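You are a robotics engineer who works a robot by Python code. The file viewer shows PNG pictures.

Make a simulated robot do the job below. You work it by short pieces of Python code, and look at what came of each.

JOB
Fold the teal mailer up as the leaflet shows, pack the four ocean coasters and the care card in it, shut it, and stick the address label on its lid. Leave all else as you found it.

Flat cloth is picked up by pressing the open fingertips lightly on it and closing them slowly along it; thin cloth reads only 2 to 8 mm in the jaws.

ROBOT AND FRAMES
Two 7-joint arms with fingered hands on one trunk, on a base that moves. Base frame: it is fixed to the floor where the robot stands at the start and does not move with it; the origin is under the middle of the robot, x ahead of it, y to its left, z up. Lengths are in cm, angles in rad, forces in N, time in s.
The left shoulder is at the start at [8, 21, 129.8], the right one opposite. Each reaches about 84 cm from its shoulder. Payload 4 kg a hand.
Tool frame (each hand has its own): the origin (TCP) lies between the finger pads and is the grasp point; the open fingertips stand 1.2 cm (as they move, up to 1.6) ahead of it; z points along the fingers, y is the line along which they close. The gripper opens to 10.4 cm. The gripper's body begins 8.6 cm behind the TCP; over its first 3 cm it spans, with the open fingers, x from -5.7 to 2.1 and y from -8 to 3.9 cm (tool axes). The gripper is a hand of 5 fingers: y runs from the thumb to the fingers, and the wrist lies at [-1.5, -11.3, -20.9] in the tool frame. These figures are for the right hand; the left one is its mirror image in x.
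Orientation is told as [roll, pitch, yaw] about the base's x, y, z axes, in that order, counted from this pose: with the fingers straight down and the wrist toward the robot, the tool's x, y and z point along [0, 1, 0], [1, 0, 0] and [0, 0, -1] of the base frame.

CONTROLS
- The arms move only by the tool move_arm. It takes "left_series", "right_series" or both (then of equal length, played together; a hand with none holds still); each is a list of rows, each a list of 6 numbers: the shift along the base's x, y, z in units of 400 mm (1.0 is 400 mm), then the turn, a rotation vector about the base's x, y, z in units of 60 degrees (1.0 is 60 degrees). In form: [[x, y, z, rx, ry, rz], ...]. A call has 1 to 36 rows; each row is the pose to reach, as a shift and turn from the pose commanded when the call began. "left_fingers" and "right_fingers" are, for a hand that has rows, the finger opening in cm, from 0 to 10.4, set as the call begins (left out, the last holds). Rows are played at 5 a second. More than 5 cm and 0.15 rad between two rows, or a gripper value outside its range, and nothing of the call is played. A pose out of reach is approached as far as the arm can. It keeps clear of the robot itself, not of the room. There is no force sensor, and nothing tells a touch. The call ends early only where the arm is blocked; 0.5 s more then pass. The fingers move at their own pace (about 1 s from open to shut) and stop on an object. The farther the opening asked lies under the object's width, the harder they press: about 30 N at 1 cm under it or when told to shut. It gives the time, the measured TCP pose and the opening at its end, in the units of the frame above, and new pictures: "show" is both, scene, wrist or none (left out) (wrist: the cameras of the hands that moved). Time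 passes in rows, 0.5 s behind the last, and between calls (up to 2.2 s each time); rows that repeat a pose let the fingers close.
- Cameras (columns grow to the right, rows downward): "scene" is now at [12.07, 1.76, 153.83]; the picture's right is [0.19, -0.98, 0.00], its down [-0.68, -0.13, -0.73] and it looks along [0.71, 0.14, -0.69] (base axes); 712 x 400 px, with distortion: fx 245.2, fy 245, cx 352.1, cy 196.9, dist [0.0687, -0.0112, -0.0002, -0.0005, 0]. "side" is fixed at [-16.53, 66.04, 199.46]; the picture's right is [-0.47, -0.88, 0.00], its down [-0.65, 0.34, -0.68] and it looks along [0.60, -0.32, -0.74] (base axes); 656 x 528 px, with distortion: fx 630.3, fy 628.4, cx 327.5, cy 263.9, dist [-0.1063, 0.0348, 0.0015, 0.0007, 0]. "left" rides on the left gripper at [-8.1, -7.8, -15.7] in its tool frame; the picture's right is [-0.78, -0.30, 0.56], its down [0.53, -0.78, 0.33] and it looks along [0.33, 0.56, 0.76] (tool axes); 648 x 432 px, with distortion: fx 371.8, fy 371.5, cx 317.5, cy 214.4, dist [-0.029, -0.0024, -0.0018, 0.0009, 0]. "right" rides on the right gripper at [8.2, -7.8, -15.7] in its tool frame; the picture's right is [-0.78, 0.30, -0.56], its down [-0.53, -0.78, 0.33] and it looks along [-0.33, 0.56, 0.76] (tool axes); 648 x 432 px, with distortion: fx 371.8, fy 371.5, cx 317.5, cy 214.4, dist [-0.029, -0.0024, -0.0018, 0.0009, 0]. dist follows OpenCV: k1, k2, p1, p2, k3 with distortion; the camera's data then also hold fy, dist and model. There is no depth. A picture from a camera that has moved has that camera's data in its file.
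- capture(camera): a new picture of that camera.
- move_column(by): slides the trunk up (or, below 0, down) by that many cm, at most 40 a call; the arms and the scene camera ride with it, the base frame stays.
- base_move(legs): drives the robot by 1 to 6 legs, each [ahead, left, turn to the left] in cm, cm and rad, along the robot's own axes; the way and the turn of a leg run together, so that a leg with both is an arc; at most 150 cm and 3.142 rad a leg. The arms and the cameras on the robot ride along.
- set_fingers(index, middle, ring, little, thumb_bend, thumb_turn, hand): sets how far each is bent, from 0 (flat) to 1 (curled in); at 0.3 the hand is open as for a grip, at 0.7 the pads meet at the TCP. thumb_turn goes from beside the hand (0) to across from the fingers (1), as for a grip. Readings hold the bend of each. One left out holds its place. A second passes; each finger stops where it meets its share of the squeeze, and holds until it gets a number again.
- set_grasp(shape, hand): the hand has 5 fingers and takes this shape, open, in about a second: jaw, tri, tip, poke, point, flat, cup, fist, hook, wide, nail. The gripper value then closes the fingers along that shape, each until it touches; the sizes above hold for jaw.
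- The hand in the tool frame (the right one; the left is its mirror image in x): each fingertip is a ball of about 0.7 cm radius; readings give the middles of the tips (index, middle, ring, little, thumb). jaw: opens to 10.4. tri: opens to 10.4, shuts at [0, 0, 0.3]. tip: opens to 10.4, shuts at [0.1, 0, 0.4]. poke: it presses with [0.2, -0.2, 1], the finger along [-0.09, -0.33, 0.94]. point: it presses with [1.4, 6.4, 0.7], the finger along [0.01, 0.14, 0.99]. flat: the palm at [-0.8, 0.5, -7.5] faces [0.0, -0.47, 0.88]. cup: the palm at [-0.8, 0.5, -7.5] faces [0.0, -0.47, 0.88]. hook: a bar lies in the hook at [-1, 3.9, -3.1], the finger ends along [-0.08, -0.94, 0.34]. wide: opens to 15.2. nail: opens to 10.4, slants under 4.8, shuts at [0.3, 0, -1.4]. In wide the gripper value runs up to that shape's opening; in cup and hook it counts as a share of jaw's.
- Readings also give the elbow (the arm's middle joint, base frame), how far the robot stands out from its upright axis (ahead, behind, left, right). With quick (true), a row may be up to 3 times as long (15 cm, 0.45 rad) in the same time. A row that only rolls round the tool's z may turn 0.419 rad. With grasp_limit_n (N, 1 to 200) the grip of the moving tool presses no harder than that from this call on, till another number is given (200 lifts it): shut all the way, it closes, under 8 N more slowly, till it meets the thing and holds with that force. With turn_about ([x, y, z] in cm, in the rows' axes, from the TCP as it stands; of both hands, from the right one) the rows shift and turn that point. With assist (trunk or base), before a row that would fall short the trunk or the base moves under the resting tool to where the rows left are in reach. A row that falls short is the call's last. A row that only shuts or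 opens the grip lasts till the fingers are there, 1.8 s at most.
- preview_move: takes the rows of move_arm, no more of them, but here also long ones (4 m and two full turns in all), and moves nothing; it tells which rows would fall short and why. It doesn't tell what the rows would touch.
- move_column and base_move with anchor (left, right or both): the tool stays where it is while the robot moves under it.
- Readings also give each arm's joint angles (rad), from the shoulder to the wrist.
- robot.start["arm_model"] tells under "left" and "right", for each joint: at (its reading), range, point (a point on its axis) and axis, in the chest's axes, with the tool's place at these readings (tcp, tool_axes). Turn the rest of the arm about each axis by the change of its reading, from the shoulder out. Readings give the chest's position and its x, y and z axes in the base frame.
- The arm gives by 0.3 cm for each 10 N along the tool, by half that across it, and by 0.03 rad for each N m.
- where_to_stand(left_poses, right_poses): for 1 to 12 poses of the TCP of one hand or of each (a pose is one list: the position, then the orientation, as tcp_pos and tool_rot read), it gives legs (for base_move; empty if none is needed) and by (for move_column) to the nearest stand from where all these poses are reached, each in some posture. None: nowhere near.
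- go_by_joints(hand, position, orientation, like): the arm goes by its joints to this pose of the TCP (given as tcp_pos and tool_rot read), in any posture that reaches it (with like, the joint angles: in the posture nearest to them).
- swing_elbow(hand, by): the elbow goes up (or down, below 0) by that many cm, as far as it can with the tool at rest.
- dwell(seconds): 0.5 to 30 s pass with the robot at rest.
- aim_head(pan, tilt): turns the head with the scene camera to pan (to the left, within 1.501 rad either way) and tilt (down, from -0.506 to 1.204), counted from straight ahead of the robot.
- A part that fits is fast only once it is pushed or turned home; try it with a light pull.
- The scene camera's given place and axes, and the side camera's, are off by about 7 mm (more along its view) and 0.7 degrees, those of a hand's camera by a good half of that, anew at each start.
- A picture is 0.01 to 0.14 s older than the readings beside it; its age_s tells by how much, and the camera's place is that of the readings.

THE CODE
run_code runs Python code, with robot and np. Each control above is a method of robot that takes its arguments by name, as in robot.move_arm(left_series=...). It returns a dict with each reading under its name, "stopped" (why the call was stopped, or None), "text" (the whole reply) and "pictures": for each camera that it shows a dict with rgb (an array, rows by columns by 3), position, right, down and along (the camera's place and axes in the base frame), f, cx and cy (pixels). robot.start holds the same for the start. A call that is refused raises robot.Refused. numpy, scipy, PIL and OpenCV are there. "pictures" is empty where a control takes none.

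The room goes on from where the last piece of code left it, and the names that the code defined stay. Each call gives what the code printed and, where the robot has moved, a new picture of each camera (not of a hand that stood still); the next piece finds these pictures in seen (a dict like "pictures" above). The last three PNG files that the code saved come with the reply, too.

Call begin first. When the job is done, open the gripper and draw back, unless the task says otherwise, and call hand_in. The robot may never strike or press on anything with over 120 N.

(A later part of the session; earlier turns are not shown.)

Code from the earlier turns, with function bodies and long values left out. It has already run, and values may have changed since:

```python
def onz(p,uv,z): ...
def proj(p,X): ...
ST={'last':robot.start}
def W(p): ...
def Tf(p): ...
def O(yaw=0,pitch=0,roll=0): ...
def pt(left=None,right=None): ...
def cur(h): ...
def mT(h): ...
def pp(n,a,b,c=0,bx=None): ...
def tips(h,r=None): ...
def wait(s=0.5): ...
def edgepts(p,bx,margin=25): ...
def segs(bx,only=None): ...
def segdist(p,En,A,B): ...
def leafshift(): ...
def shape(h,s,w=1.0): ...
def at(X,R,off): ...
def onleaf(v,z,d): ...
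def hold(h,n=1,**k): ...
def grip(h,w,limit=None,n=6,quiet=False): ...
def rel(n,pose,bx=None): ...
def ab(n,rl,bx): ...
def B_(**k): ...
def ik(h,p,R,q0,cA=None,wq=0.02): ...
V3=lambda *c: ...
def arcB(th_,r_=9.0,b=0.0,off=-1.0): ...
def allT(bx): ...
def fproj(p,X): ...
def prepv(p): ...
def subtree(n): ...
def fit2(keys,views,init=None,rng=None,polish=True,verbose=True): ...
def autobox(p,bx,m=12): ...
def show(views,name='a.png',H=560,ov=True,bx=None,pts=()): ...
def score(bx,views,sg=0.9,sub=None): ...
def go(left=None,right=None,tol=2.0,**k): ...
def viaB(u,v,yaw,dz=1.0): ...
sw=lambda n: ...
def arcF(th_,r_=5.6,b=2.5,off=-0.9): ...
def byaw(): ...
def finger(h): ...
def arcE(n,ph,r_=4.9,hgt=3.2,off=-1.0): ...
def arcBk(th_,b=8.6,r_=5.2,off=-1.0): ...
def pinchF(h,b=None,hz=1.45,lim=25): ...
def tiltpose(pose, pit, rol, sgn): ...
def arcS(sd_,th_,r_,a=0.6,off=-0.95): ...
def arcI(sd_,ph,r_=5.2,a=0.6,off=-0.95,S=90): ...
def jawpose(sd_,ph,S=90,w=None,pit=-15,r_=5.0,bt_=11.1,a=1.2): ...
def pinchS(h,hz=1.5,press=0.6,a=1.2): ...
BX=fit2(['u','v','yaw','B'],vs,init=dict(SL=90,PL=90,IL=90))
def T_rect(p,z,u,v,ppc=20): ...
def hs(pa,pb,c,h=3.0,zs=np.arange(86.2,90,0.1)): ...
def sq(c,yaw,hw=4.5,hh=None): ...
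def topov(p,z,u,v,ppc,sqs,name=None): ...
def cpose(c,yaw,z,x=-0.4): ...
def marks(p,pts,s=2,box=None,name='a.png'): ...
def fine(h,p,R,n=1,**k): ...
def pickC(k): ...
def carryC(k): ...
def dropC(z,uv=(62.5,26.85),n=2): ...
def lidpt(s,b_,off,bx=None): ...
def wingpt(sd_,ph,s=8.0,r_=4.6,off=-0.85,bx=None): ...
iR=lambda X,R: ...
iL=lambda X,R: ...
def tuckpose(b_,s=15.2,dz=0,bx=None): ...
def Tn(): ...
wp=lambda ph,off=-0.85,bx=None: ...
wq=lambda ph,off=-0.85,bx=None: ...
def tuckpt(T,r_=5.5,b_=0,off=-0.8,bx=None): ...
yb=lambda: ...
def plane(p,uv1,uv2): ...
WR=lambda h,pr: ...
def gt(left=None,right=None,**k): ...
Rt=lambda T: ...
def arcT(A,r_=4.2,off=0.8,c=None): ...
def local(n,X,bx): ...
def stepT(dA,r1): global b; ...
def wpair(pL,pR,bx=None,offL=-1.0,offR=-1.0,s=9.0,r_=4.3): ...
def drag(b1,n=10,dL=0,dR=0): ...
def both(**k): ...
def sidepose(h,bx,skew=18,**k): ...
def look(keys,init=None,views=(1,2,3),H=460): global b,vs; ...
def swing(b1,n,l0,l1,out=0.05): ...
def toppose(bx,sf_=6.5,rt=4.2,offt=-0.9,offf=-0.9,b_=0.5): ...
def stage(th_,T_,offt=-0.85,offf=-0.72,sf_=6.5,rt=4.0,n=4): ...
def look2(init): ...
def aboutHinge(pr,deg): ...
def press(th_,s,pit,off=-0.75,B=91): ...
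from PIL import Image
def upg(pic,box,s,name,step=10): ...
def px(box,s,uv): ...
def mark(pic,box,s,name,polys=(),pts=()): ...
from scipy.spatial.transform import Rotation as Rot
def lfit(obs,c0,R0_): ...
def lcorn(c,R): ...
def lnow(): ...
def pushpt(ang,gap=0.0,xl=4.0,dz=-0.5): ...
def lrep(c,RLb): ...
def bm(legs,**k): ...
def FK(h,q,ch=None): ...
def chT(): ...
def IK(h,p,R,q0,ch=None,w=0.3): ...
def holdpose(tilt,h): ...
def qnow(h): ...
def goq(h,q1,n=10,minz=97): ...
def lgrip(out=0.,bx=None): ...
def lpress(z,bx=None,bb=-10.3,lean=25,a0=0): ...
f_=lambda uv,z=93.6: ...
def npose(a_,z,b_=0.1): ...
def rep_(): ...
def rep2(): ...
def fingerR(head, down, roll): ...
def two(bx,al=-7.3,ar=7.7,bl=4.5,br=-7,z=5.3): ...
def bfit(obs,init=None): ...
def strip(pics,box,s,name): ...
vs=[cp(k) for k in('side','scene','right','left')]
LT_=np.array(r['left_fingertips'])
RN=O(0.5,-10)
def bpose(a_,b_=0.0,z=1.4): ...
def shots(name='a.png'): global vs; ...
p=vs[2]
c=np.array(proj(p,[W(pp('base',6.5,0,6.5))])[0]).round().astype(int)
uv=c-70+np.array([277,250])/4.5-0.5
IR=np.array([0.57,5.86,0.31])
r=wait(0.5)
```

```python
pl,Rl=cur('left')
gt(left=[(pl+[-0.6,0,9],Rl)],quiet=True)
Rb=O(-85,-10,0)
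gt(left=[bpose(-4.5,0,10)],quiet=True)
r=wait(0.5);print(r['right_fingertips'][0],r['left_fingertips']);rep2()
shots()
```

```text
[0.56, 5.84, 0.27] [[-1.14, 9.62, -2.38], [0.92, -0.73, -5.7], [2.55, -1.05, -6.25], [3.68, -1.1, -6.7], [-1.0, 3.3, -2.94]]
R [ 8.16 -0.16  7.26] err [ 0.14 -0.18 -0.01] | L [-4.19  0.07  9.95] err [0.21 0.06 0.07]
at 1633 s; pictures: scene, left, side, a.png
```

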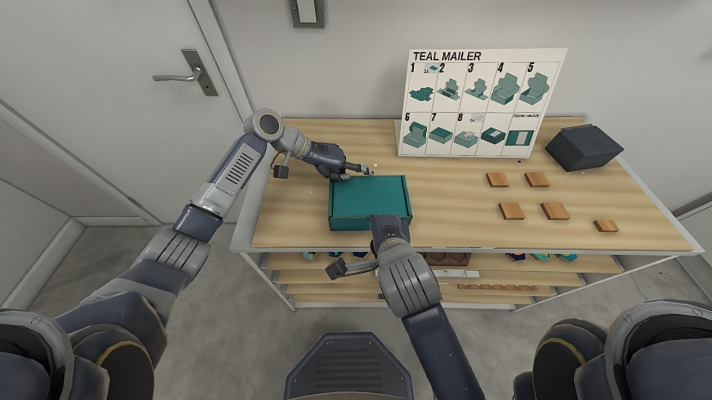

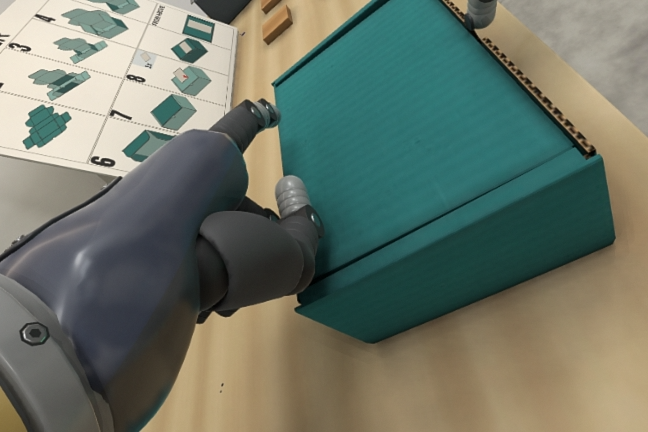

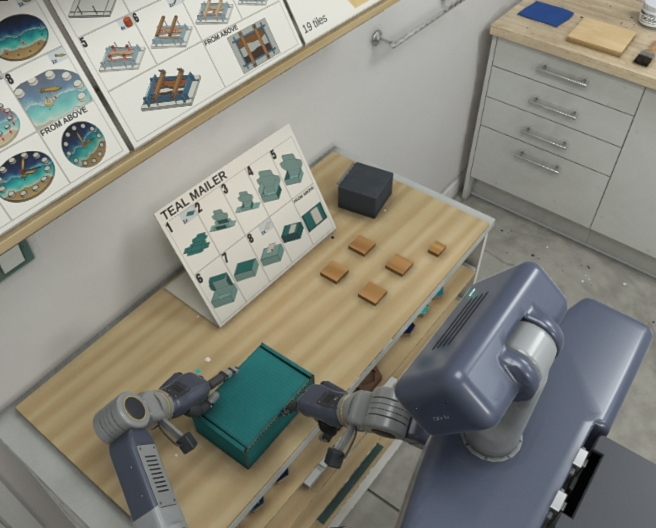

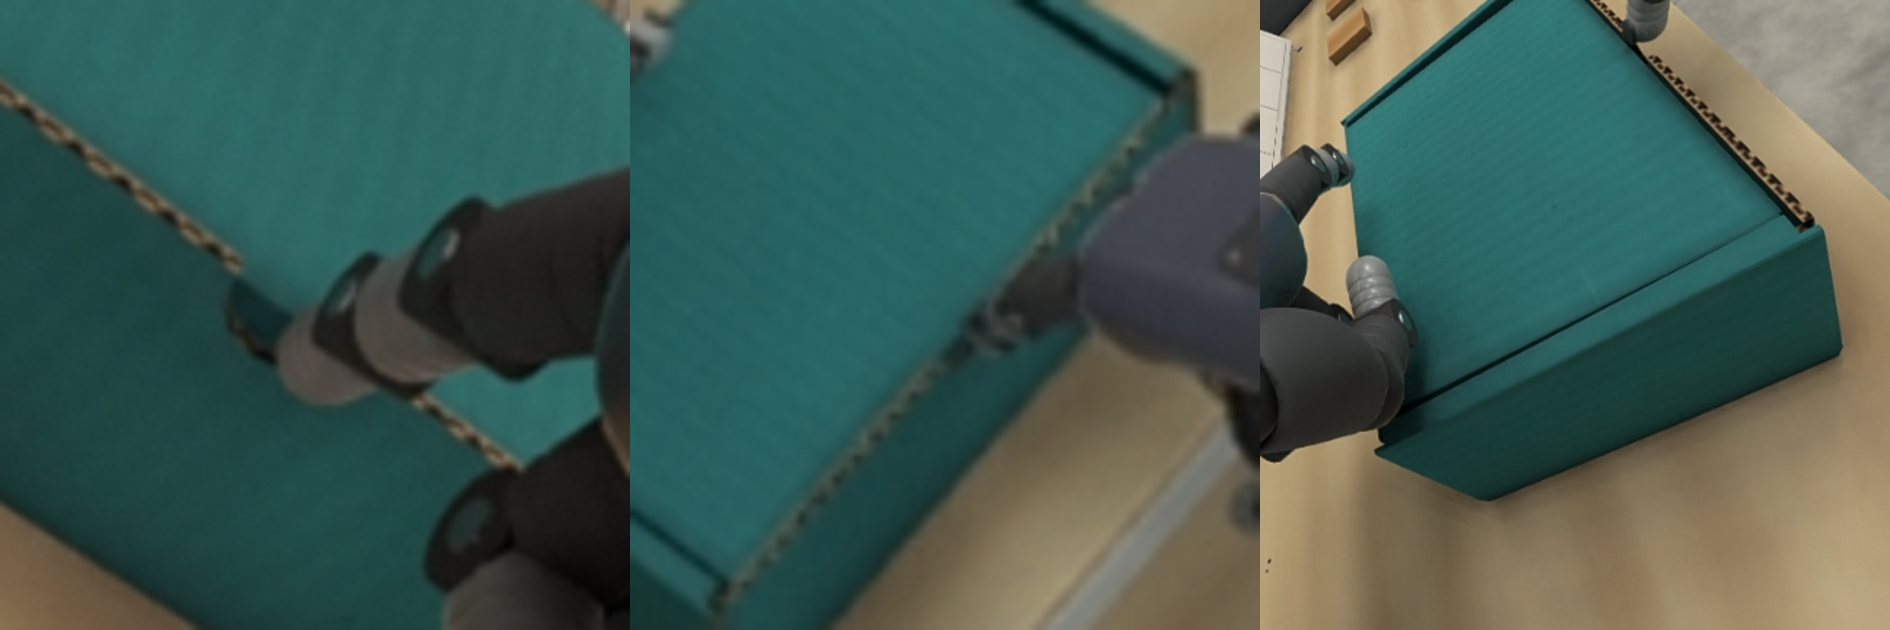

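```python
side,sc,rt,lf=vs
f=bfit([(lf,'FLb',(615,242)),(lf,'RLb',(374,343)),(lf,'FLt',(602,156)),(lf,'RLt',(295,310)),(lf,'RRt',(272,83)),(side,'RRt',(263,343)),(side,'FLb',(250,467)),(side,'FRt',(314,375)),
 (sc,'RLt',(329.5,177.5)),(sc,'RRt',(406,175.5)),(sc,'FLt',(328,218)),(sc,'FRt',(412,216))])
BX.update(f)
LT_[0]=[-1.14,9.62,-2.38];IR=np.array([0.56,5.84,0.27])
Rb=O(-85,4,0)
gt(left=[bpose(-5,1.9,10),bpose(-5,1.9,8.4)],right=[npose(8.2,95.2,0),npose(6.6,94.8,1.9)],quiet=True)
def shots(name='a.png'):
    global vs
    vs=V3('side','scene','right','left')
    X=W(pp('base',6.5,0,6.5))
    ims=[]
    for p,hw in((vs[2],80),(vs[0],45),(vs[3],90)):
        c=np.array(proj(p,[X])[0]).round().astype(int)
        c=np.clip(c,hw,np.array(p['rgb'].shape[1::-1])-hw)
        ims.append(np.array(Image.fromarray(p['rgb']).crop((c[0]-hw,c[1]-hw,c[0]+hw,c[1]+hw)).resize((630,630),Image.BICUBIC)))
    Image.fromarray(np.hstack(ims)).save(name)
shots();rep2()
```

```text
box [  64.06   23.05 -179.63] res [0.15 0.18 0.28 0.29 0.17 0.27 0.63 0.13 0.57 0.56 0.08 0.27]
R [6.69 1.76 8.4 ] err [ 0.09 -0.14 -0.03] | L [-4.9   1.92  8.38] err [ 0.09  0.03 -0.04]
at 1634 s; pictures: scene, right, left, side, a.png
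```

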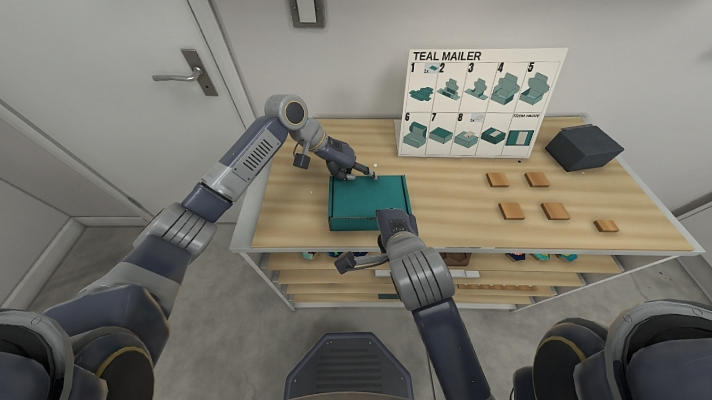

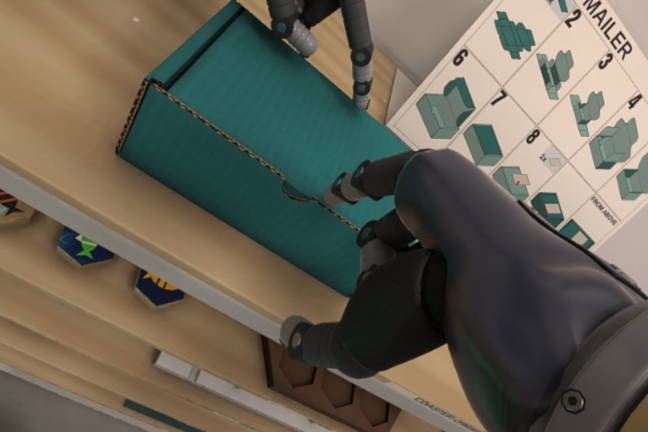

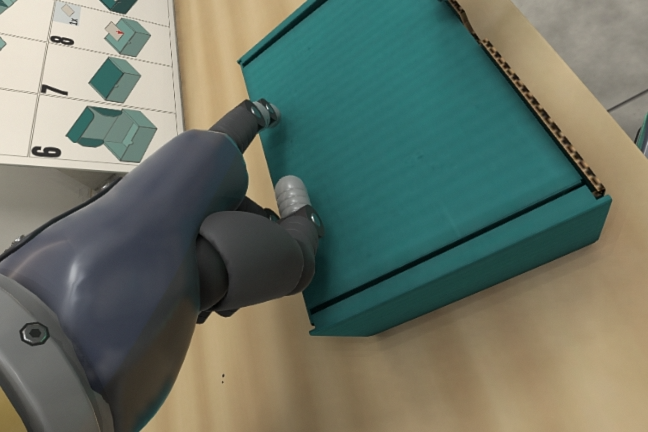

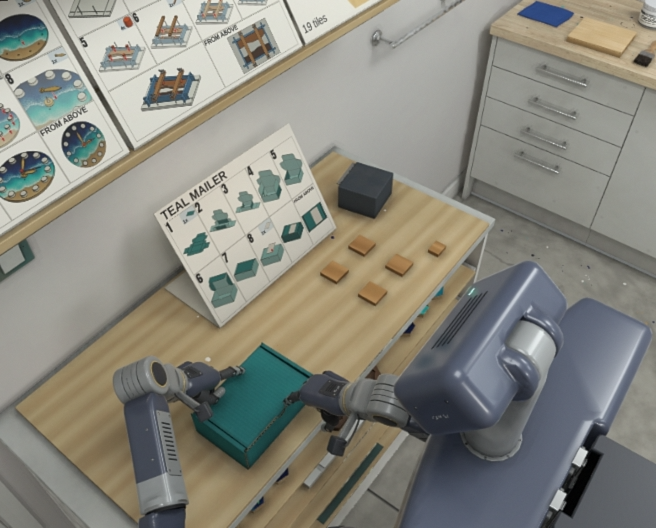

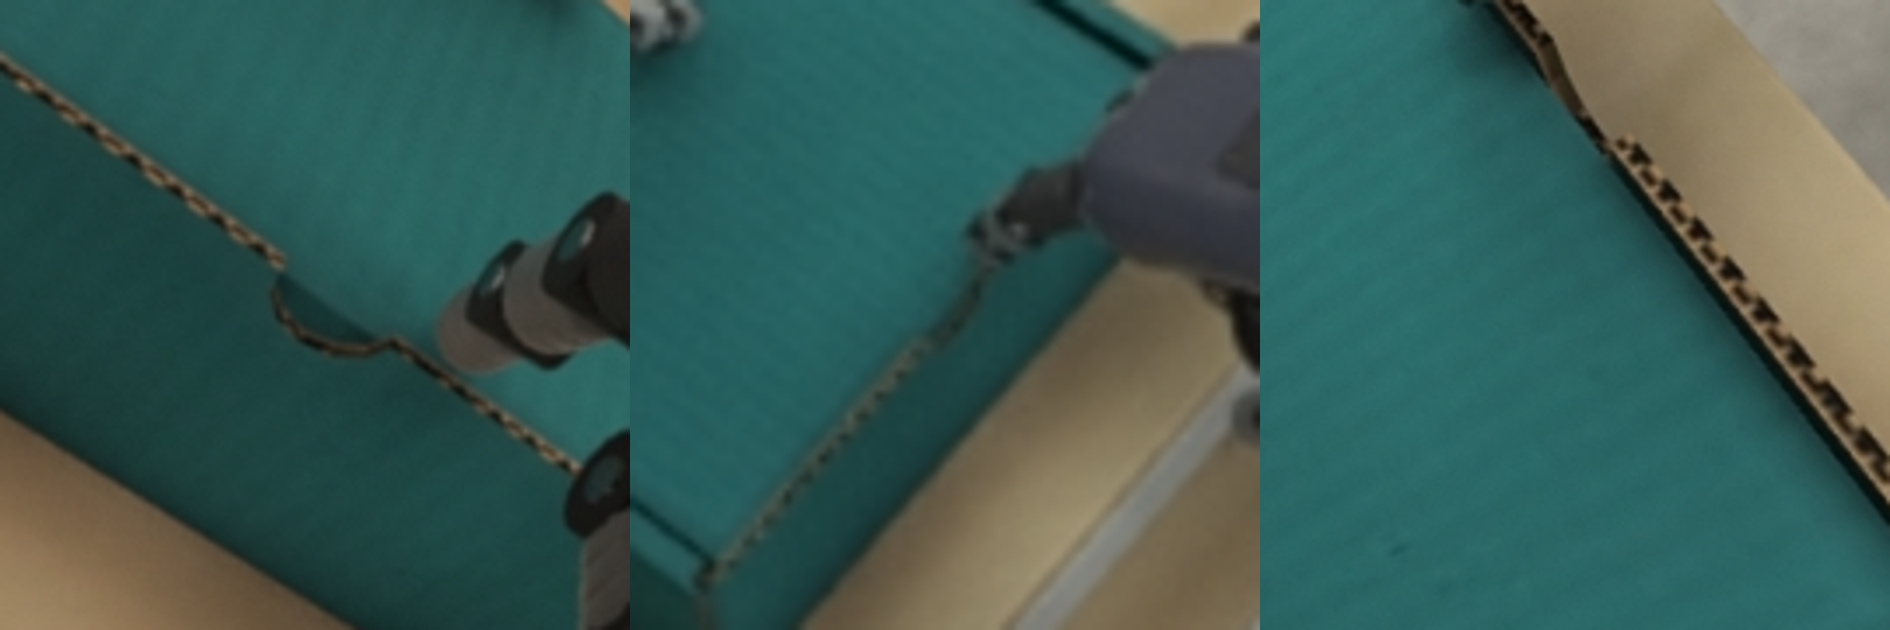

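```python
gt(left=[bpose(-4.8,1.9,8.3),bpose(-4.8,1.9,7.0)],right=[npose(6.2,94.6,2.0),npose(6.2,93.8,2.0)],step=0.2,quiet=True)
rep2();print(ST['last']['right_fingertips'][0],ST['last']['left_fingertips'][0])
gt(left=[bpose(-5.7,1.9,7.0)],right=[npose(7.0,93.75,2.0)],step=0.15,quiet=True)
rep2();print(ST['last']['right_fingertips'][0],ST['last']['left_fingertips'][0])
shots()
```

```text
R [6.61 1.93 7.57] err [ 0.05 -0.07  0.22] | L [-4.72  2.5   7.84] err [ 0.09 -0.03 -0.07]
[0.58, 5.46, 0.37] [-1.2, 10.21, -3.22]
R [6.89 1.99 7.7 ] err [-0.14 -0.09  0.23] | L [-5.5   2.29  7.75] err [0.18 0.18 0.2 ]
[0.48, 5.82, 0.24] [-1.18, 9.83, -2.81]
at 1639 s; pictures: scene, right, left, side, a.png
```

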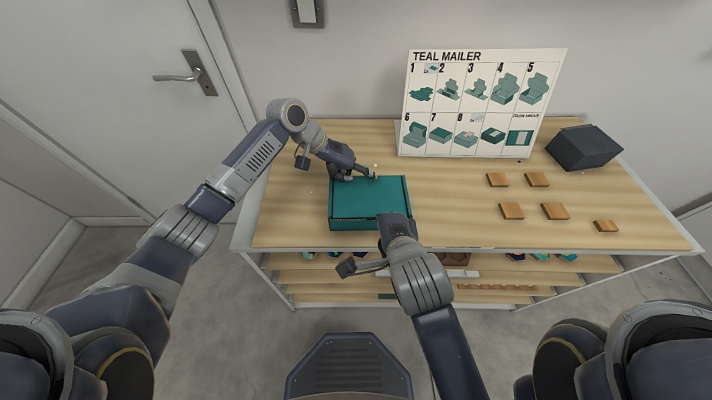

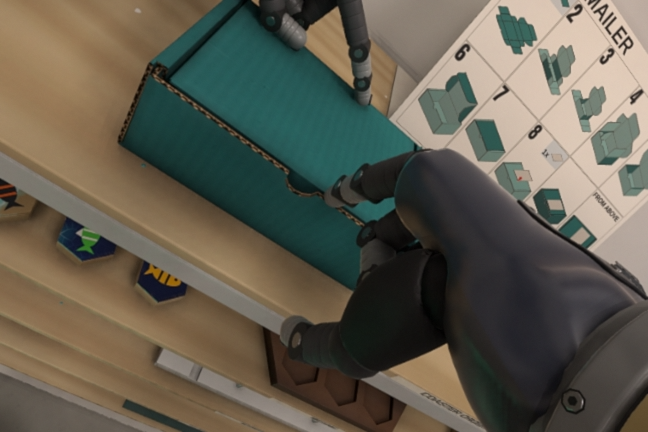

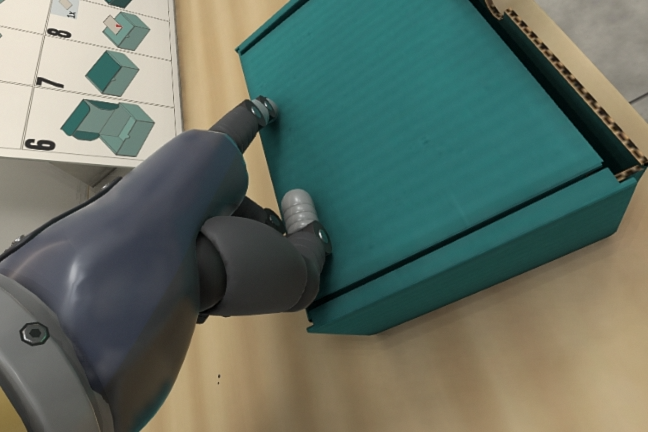

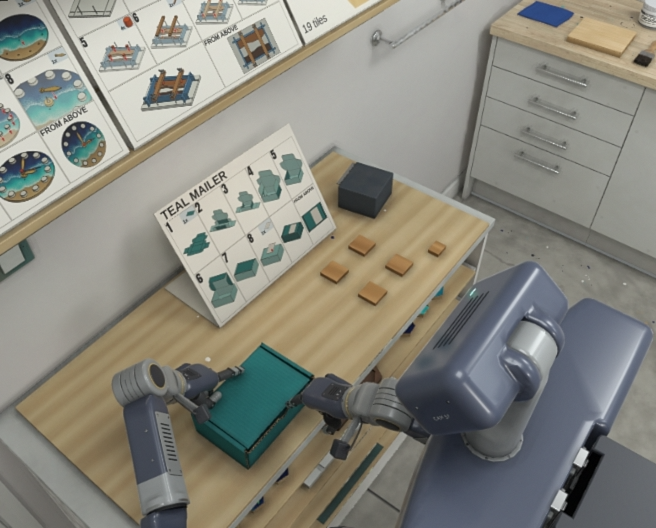

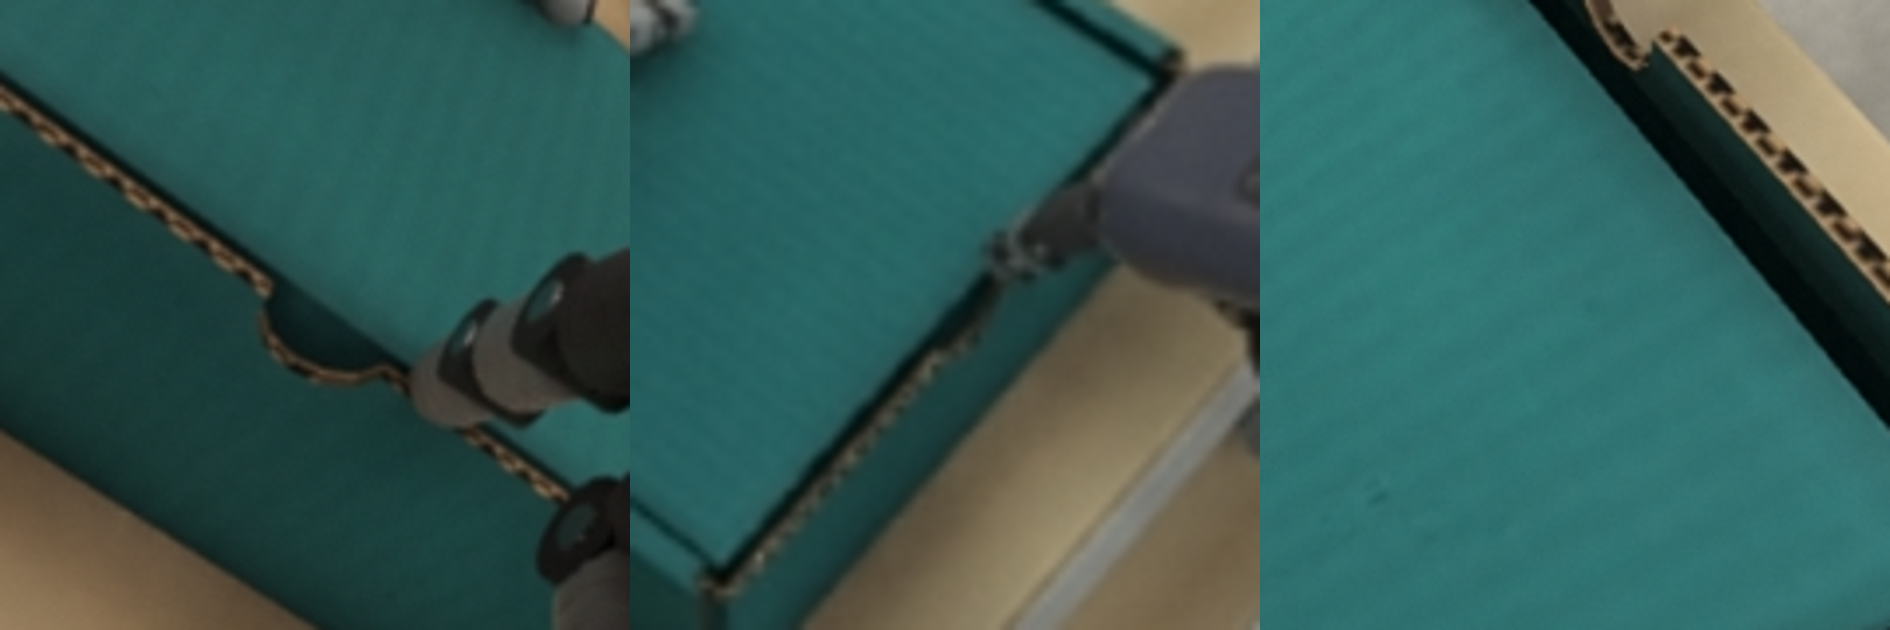

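```python
side,sc,rt,lf=vs
Image.fromarray(lf['rgb']).crop((448,0,648,200)).resize((1000,1000),Image.BICUBIC).save('b.png')
Image.fromarray(rt['rgb']).crop((120,40,420,260)).resize((1500,1100),Image.BICUBIC).save('c.png')
for nm,uv,z in(('lid FL corner',(604,164),93.1),('wall in',(590,104),93.4),('wall out',(594,99),93.4),('lid edge',(540,85),93.1),('wall in',(530,36),93.4),('side wall top front',(616,182),93.65)):
    print(nm,local('base',Tf(onz(lf,uv,z)),BX))
print(ST['last']['left_fingertips'],local('base',tips('left')[4],BX))
```

```text
lid FL corner [ 6.36 -9.33  6.75]
wall in [ 7.14 -7.18  7.05]
wall out [ 7.34 -7.08  7.05]
lid edge [ 6.37 -5.22  6.75]
wall in [ 7.15 -3.11  7.05]
side wall top front [  6.16 -10.24   7.3 ]
[[-1.18, 9.83, -2.81], [0.92, -0.73, -5.7], [2.55, -1.05, -6.25], [3.68, -1.1, -6.7], [-1.01, 2.63, -2.71]] [-5.09 -4.89  8.06]
at 1639 s; pictures: b.png, c.png
```

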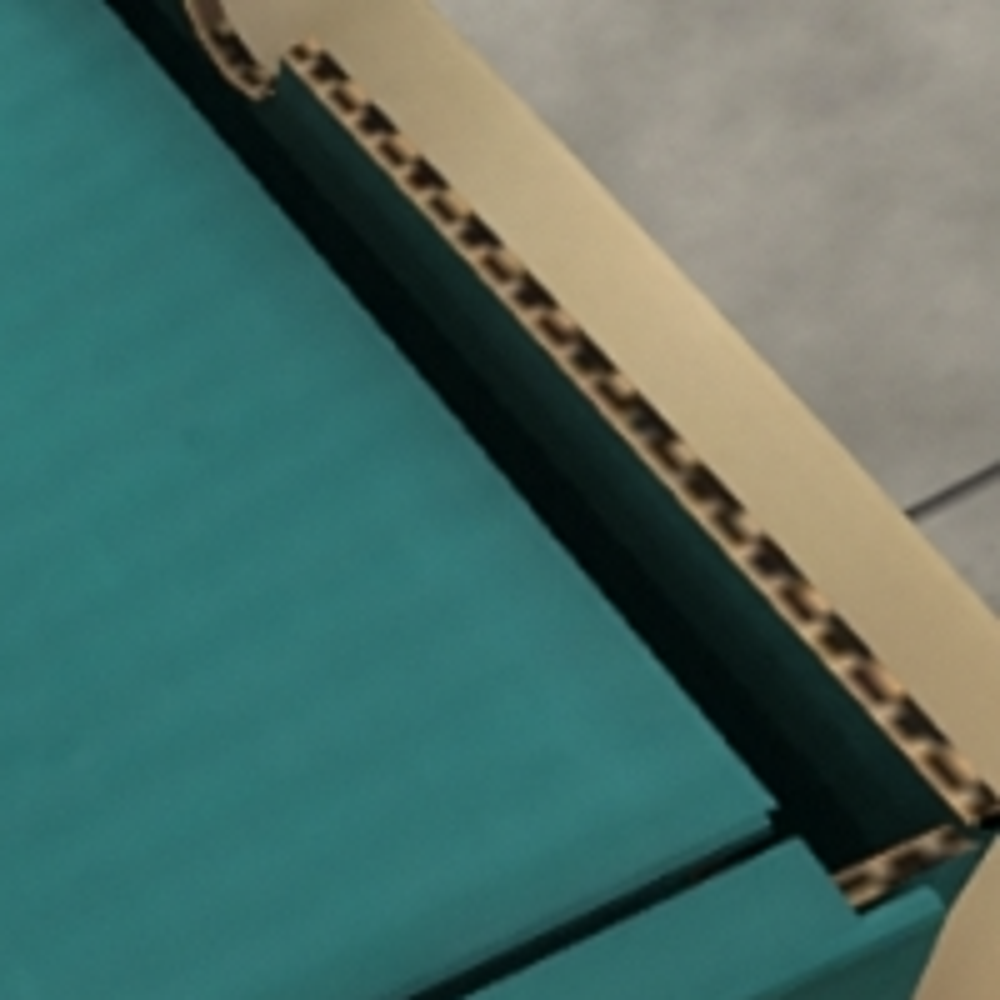

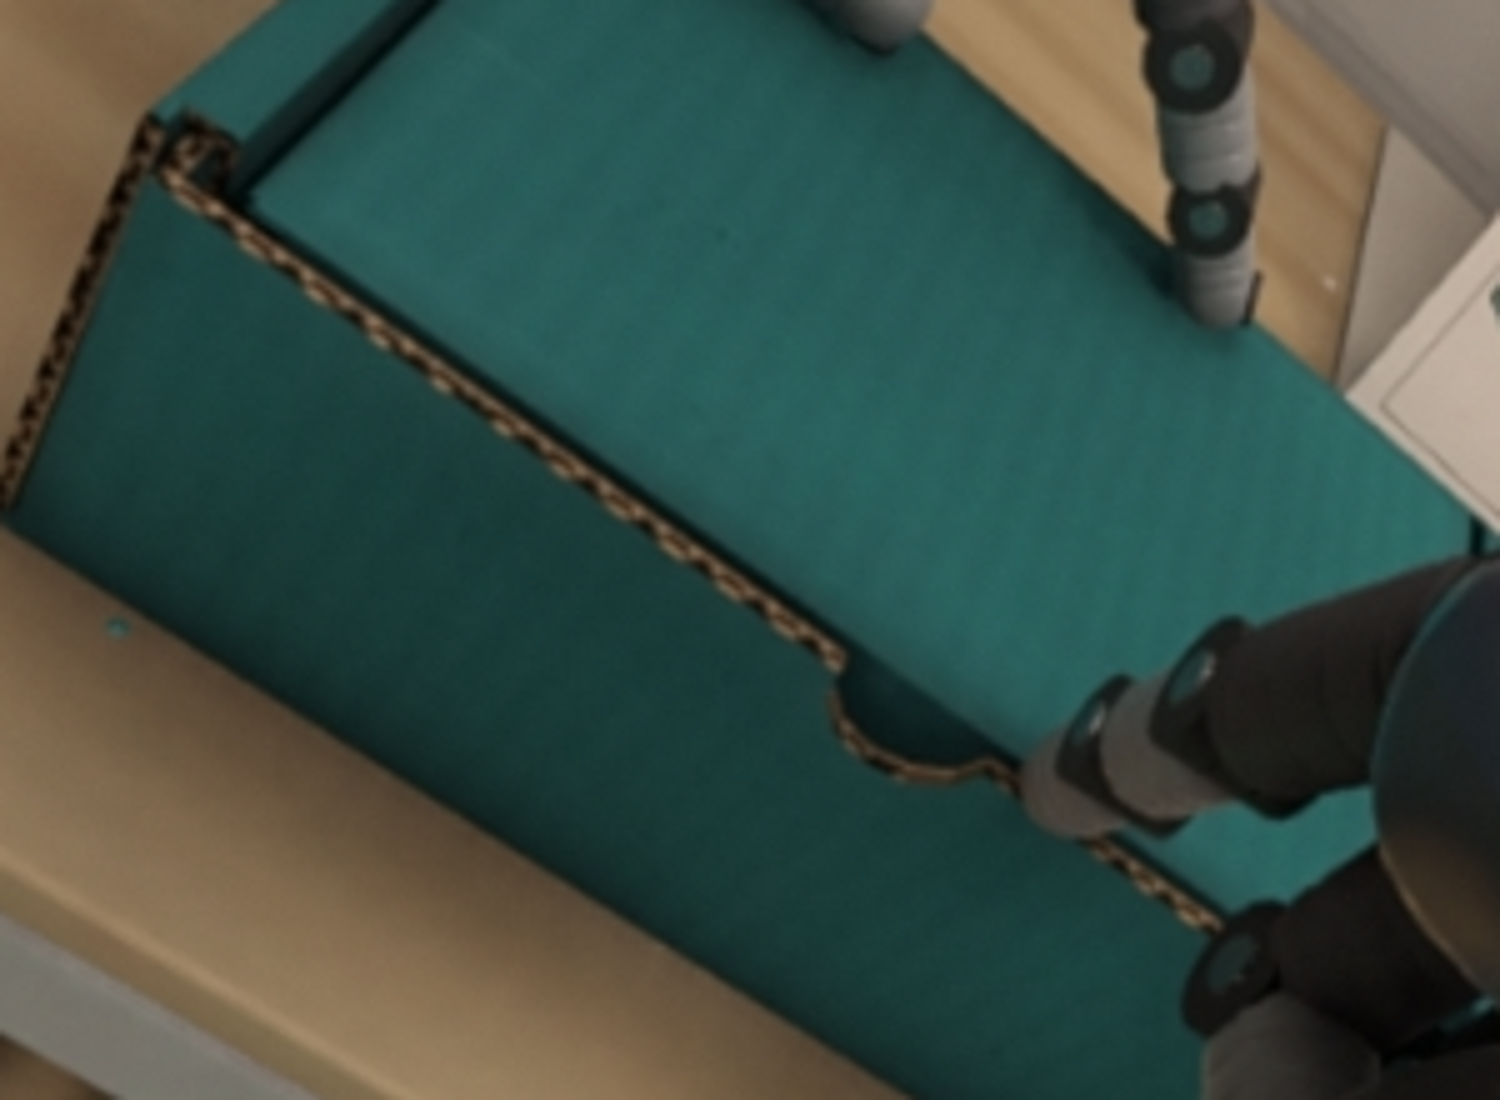

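```python
Rb=O(-85,10,0)
gt(left=[bpose(-5.3,1.9,8.3),bpose(-4.3,1.7,8.3),bpose(-4.3,1.7,6.5)],step=0.3,quiet=True)
rep2();print(ST['last']['right_fingertips'][0],ST['last']['left_fingertips'][0],ST['last']['left_fingertips'][4])
gt(left=[bpose(-5.3,1.7,6.5)],right=[npose(7.35,93.55,2.0)],step=0.12,quiet=True)
rep2();print(ST['last']['right_fingertips'][0],ST['last']['left_fingertips'][0])
shots()
```

```text
R [7.05 1.73 7.37] err [ 0.13 -0.22  0.02] | L [-4.31  1.94  7.67] err [ 0.02 -0.    0.44]
[0.62, 5.91, 0.33] [-1.18, 9.83, -2.81] [-1.21, 2.84, -3.22]
R [7.12 1.82 7.2 ] err [-0.12 -0.12 -0.02] | L [-4.96  2.53  7.63] err [0.35 0.41 0.35]
[0.63, 5.95, 0.29] [-1.05, 10.0, -2.93]
at 1646 s; pictures: scene, right, left, side, a.png
```

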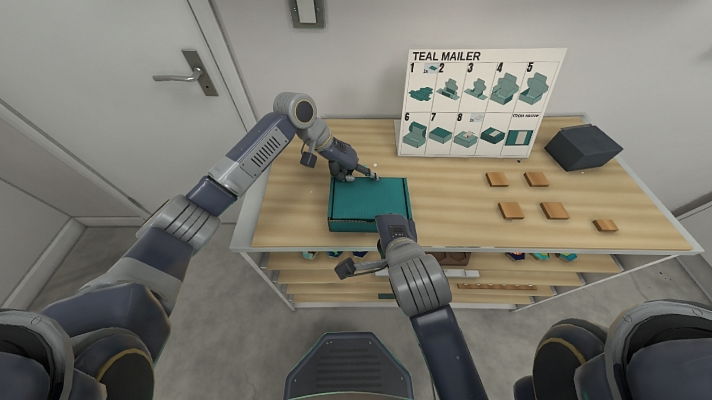

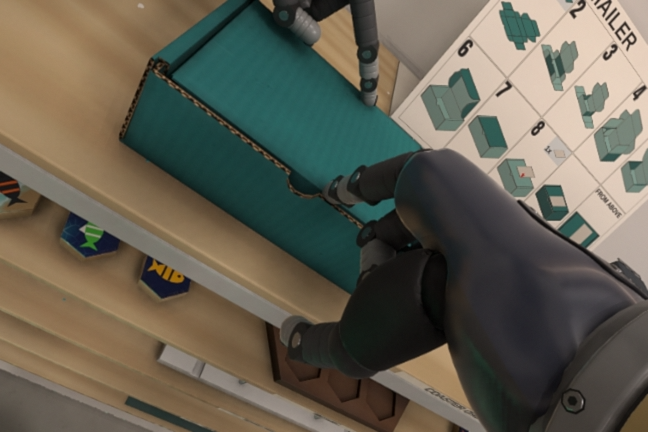

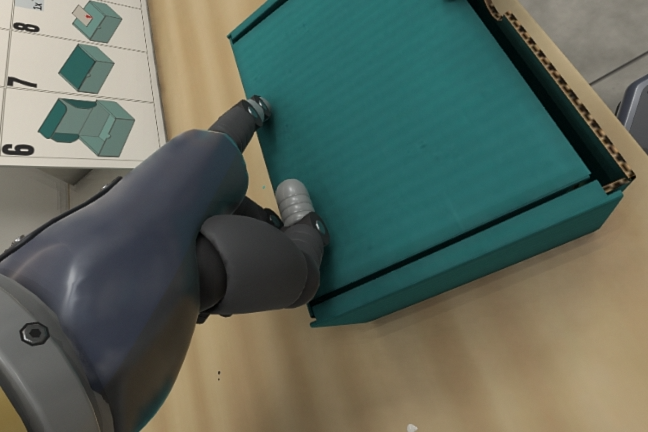

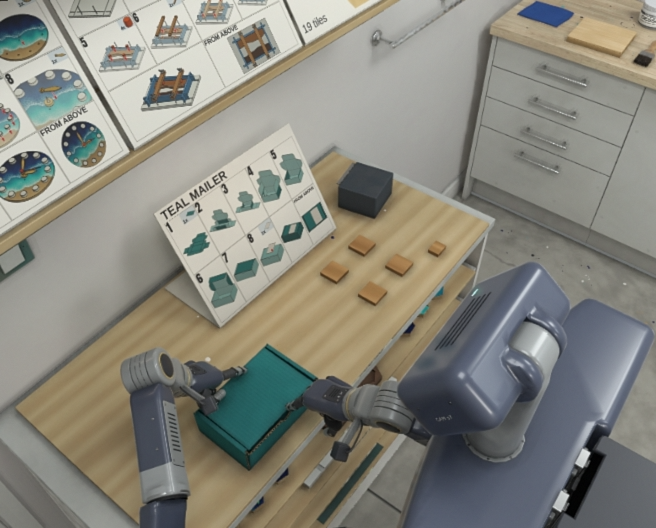

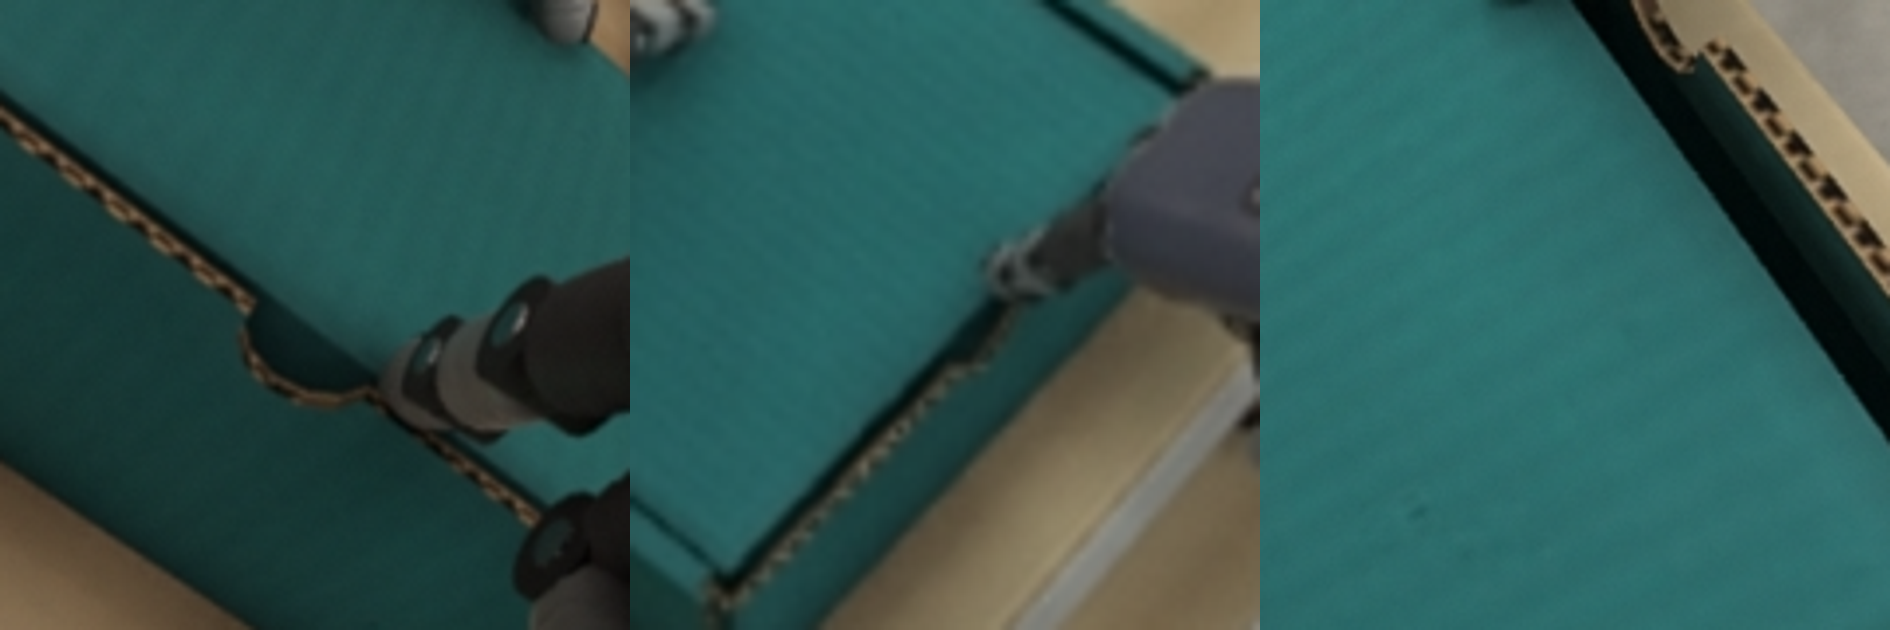

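```python
side,sc,rt,lf=vs
Image.fromarray(lf['rgb']).crop((448,0,648,260)).resize((1000,1300),Image.BICUBIC).save('b.png')
f=bfit([(lf,'FLb',(600,237)),(lf,'RLb',(368,322)),(lf,'FLt',(622,194)),(lf,'RLt',(310,324)),(lf,'RRt',(227,37)),(side,'RRt',(268,345)),(side,'FLb',(249,469)),(rt,'FLb',(119,137)),(rt,'FLt',(150,60)),
 (sc,'RRt',(407,177.5))])
BX.update(f)
for nm,uv,z in(('lid FL corner',(590,178),93.1),('lid edge',(530,90),93.1),('wall in',(585,115),93.35),('wall out',(591,111),93.35),('wall in',(530,46),93.35),('PL front',(596,181),93.65)):
    print(nm,local('base',Tf(onz(lf,uv,z)),BX))
rep2()
```

```text
box [  63.54   23.06 -182.56] res [0.36 0.23 0.04 0.21 0.38 0.36 0.52 0.17 0.33 0.42]
lid FL corner [ 6.39 -9.23  6.75]
lid edge [ 6.36 -4.83  6.75]
wall in [ 7.36 -7.    7.  ]
wall out [ 7.59 -6.97  7.  ]
wall in [ 7.22 -3.13  7.  ]
PL front [ 6.38 -9.54  7.3 ]
R [6.5  2.18 7.2 ] err [-0.11 -0.13 -0.02] | L [-5.6   2.26  7.63] err [0.33 0.42 0.35]
at 1646 s; pictures: b.png
```

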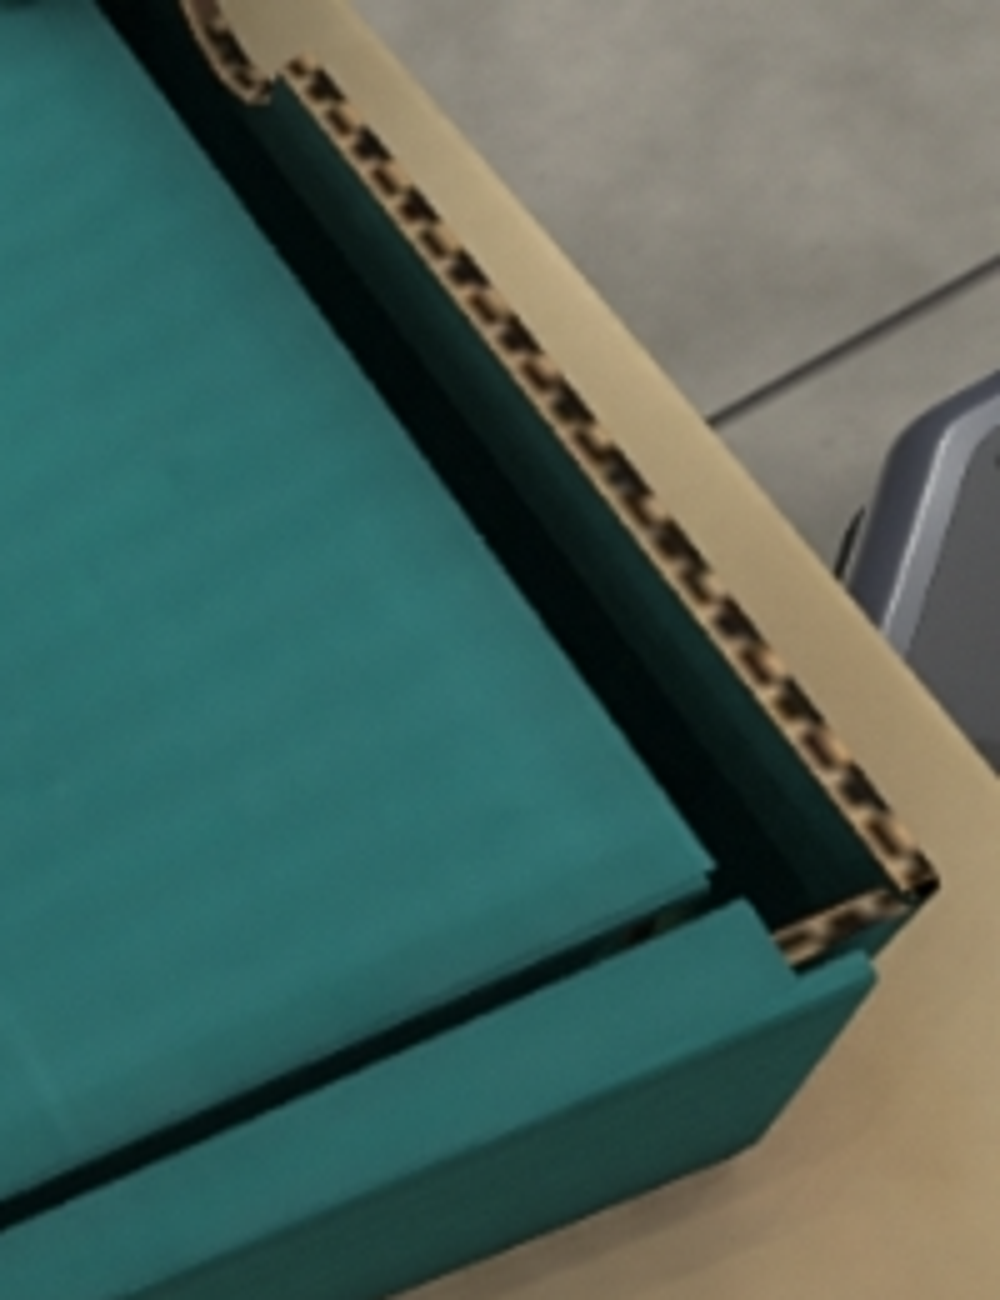

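```python
gt(right=[npose(7.4,93.45,2.1)],step=0.1,quiet=True)
rep2();print(ST['last']['right_fingertips'][0],ST['last']['left_fingertips'][0])
shots();side,sc,rt,lf=vs
Image.fromarray(lf['rgb']).crop((288,0,648,360)).resize((1260,1260),Image.BICUBIC).save('b.png')
```

```text
R [7.21 1.61 7.41] err [-0.37 -0.17  0.28] | L [-5.68  2.14  7.72] err [0.15 0.2  0.33]
[0.93, 5.68, 0.32] [-1.26, 10.05, -3.08]
at 1648 s; pictures: scene, right, side, a.png, b.png
```

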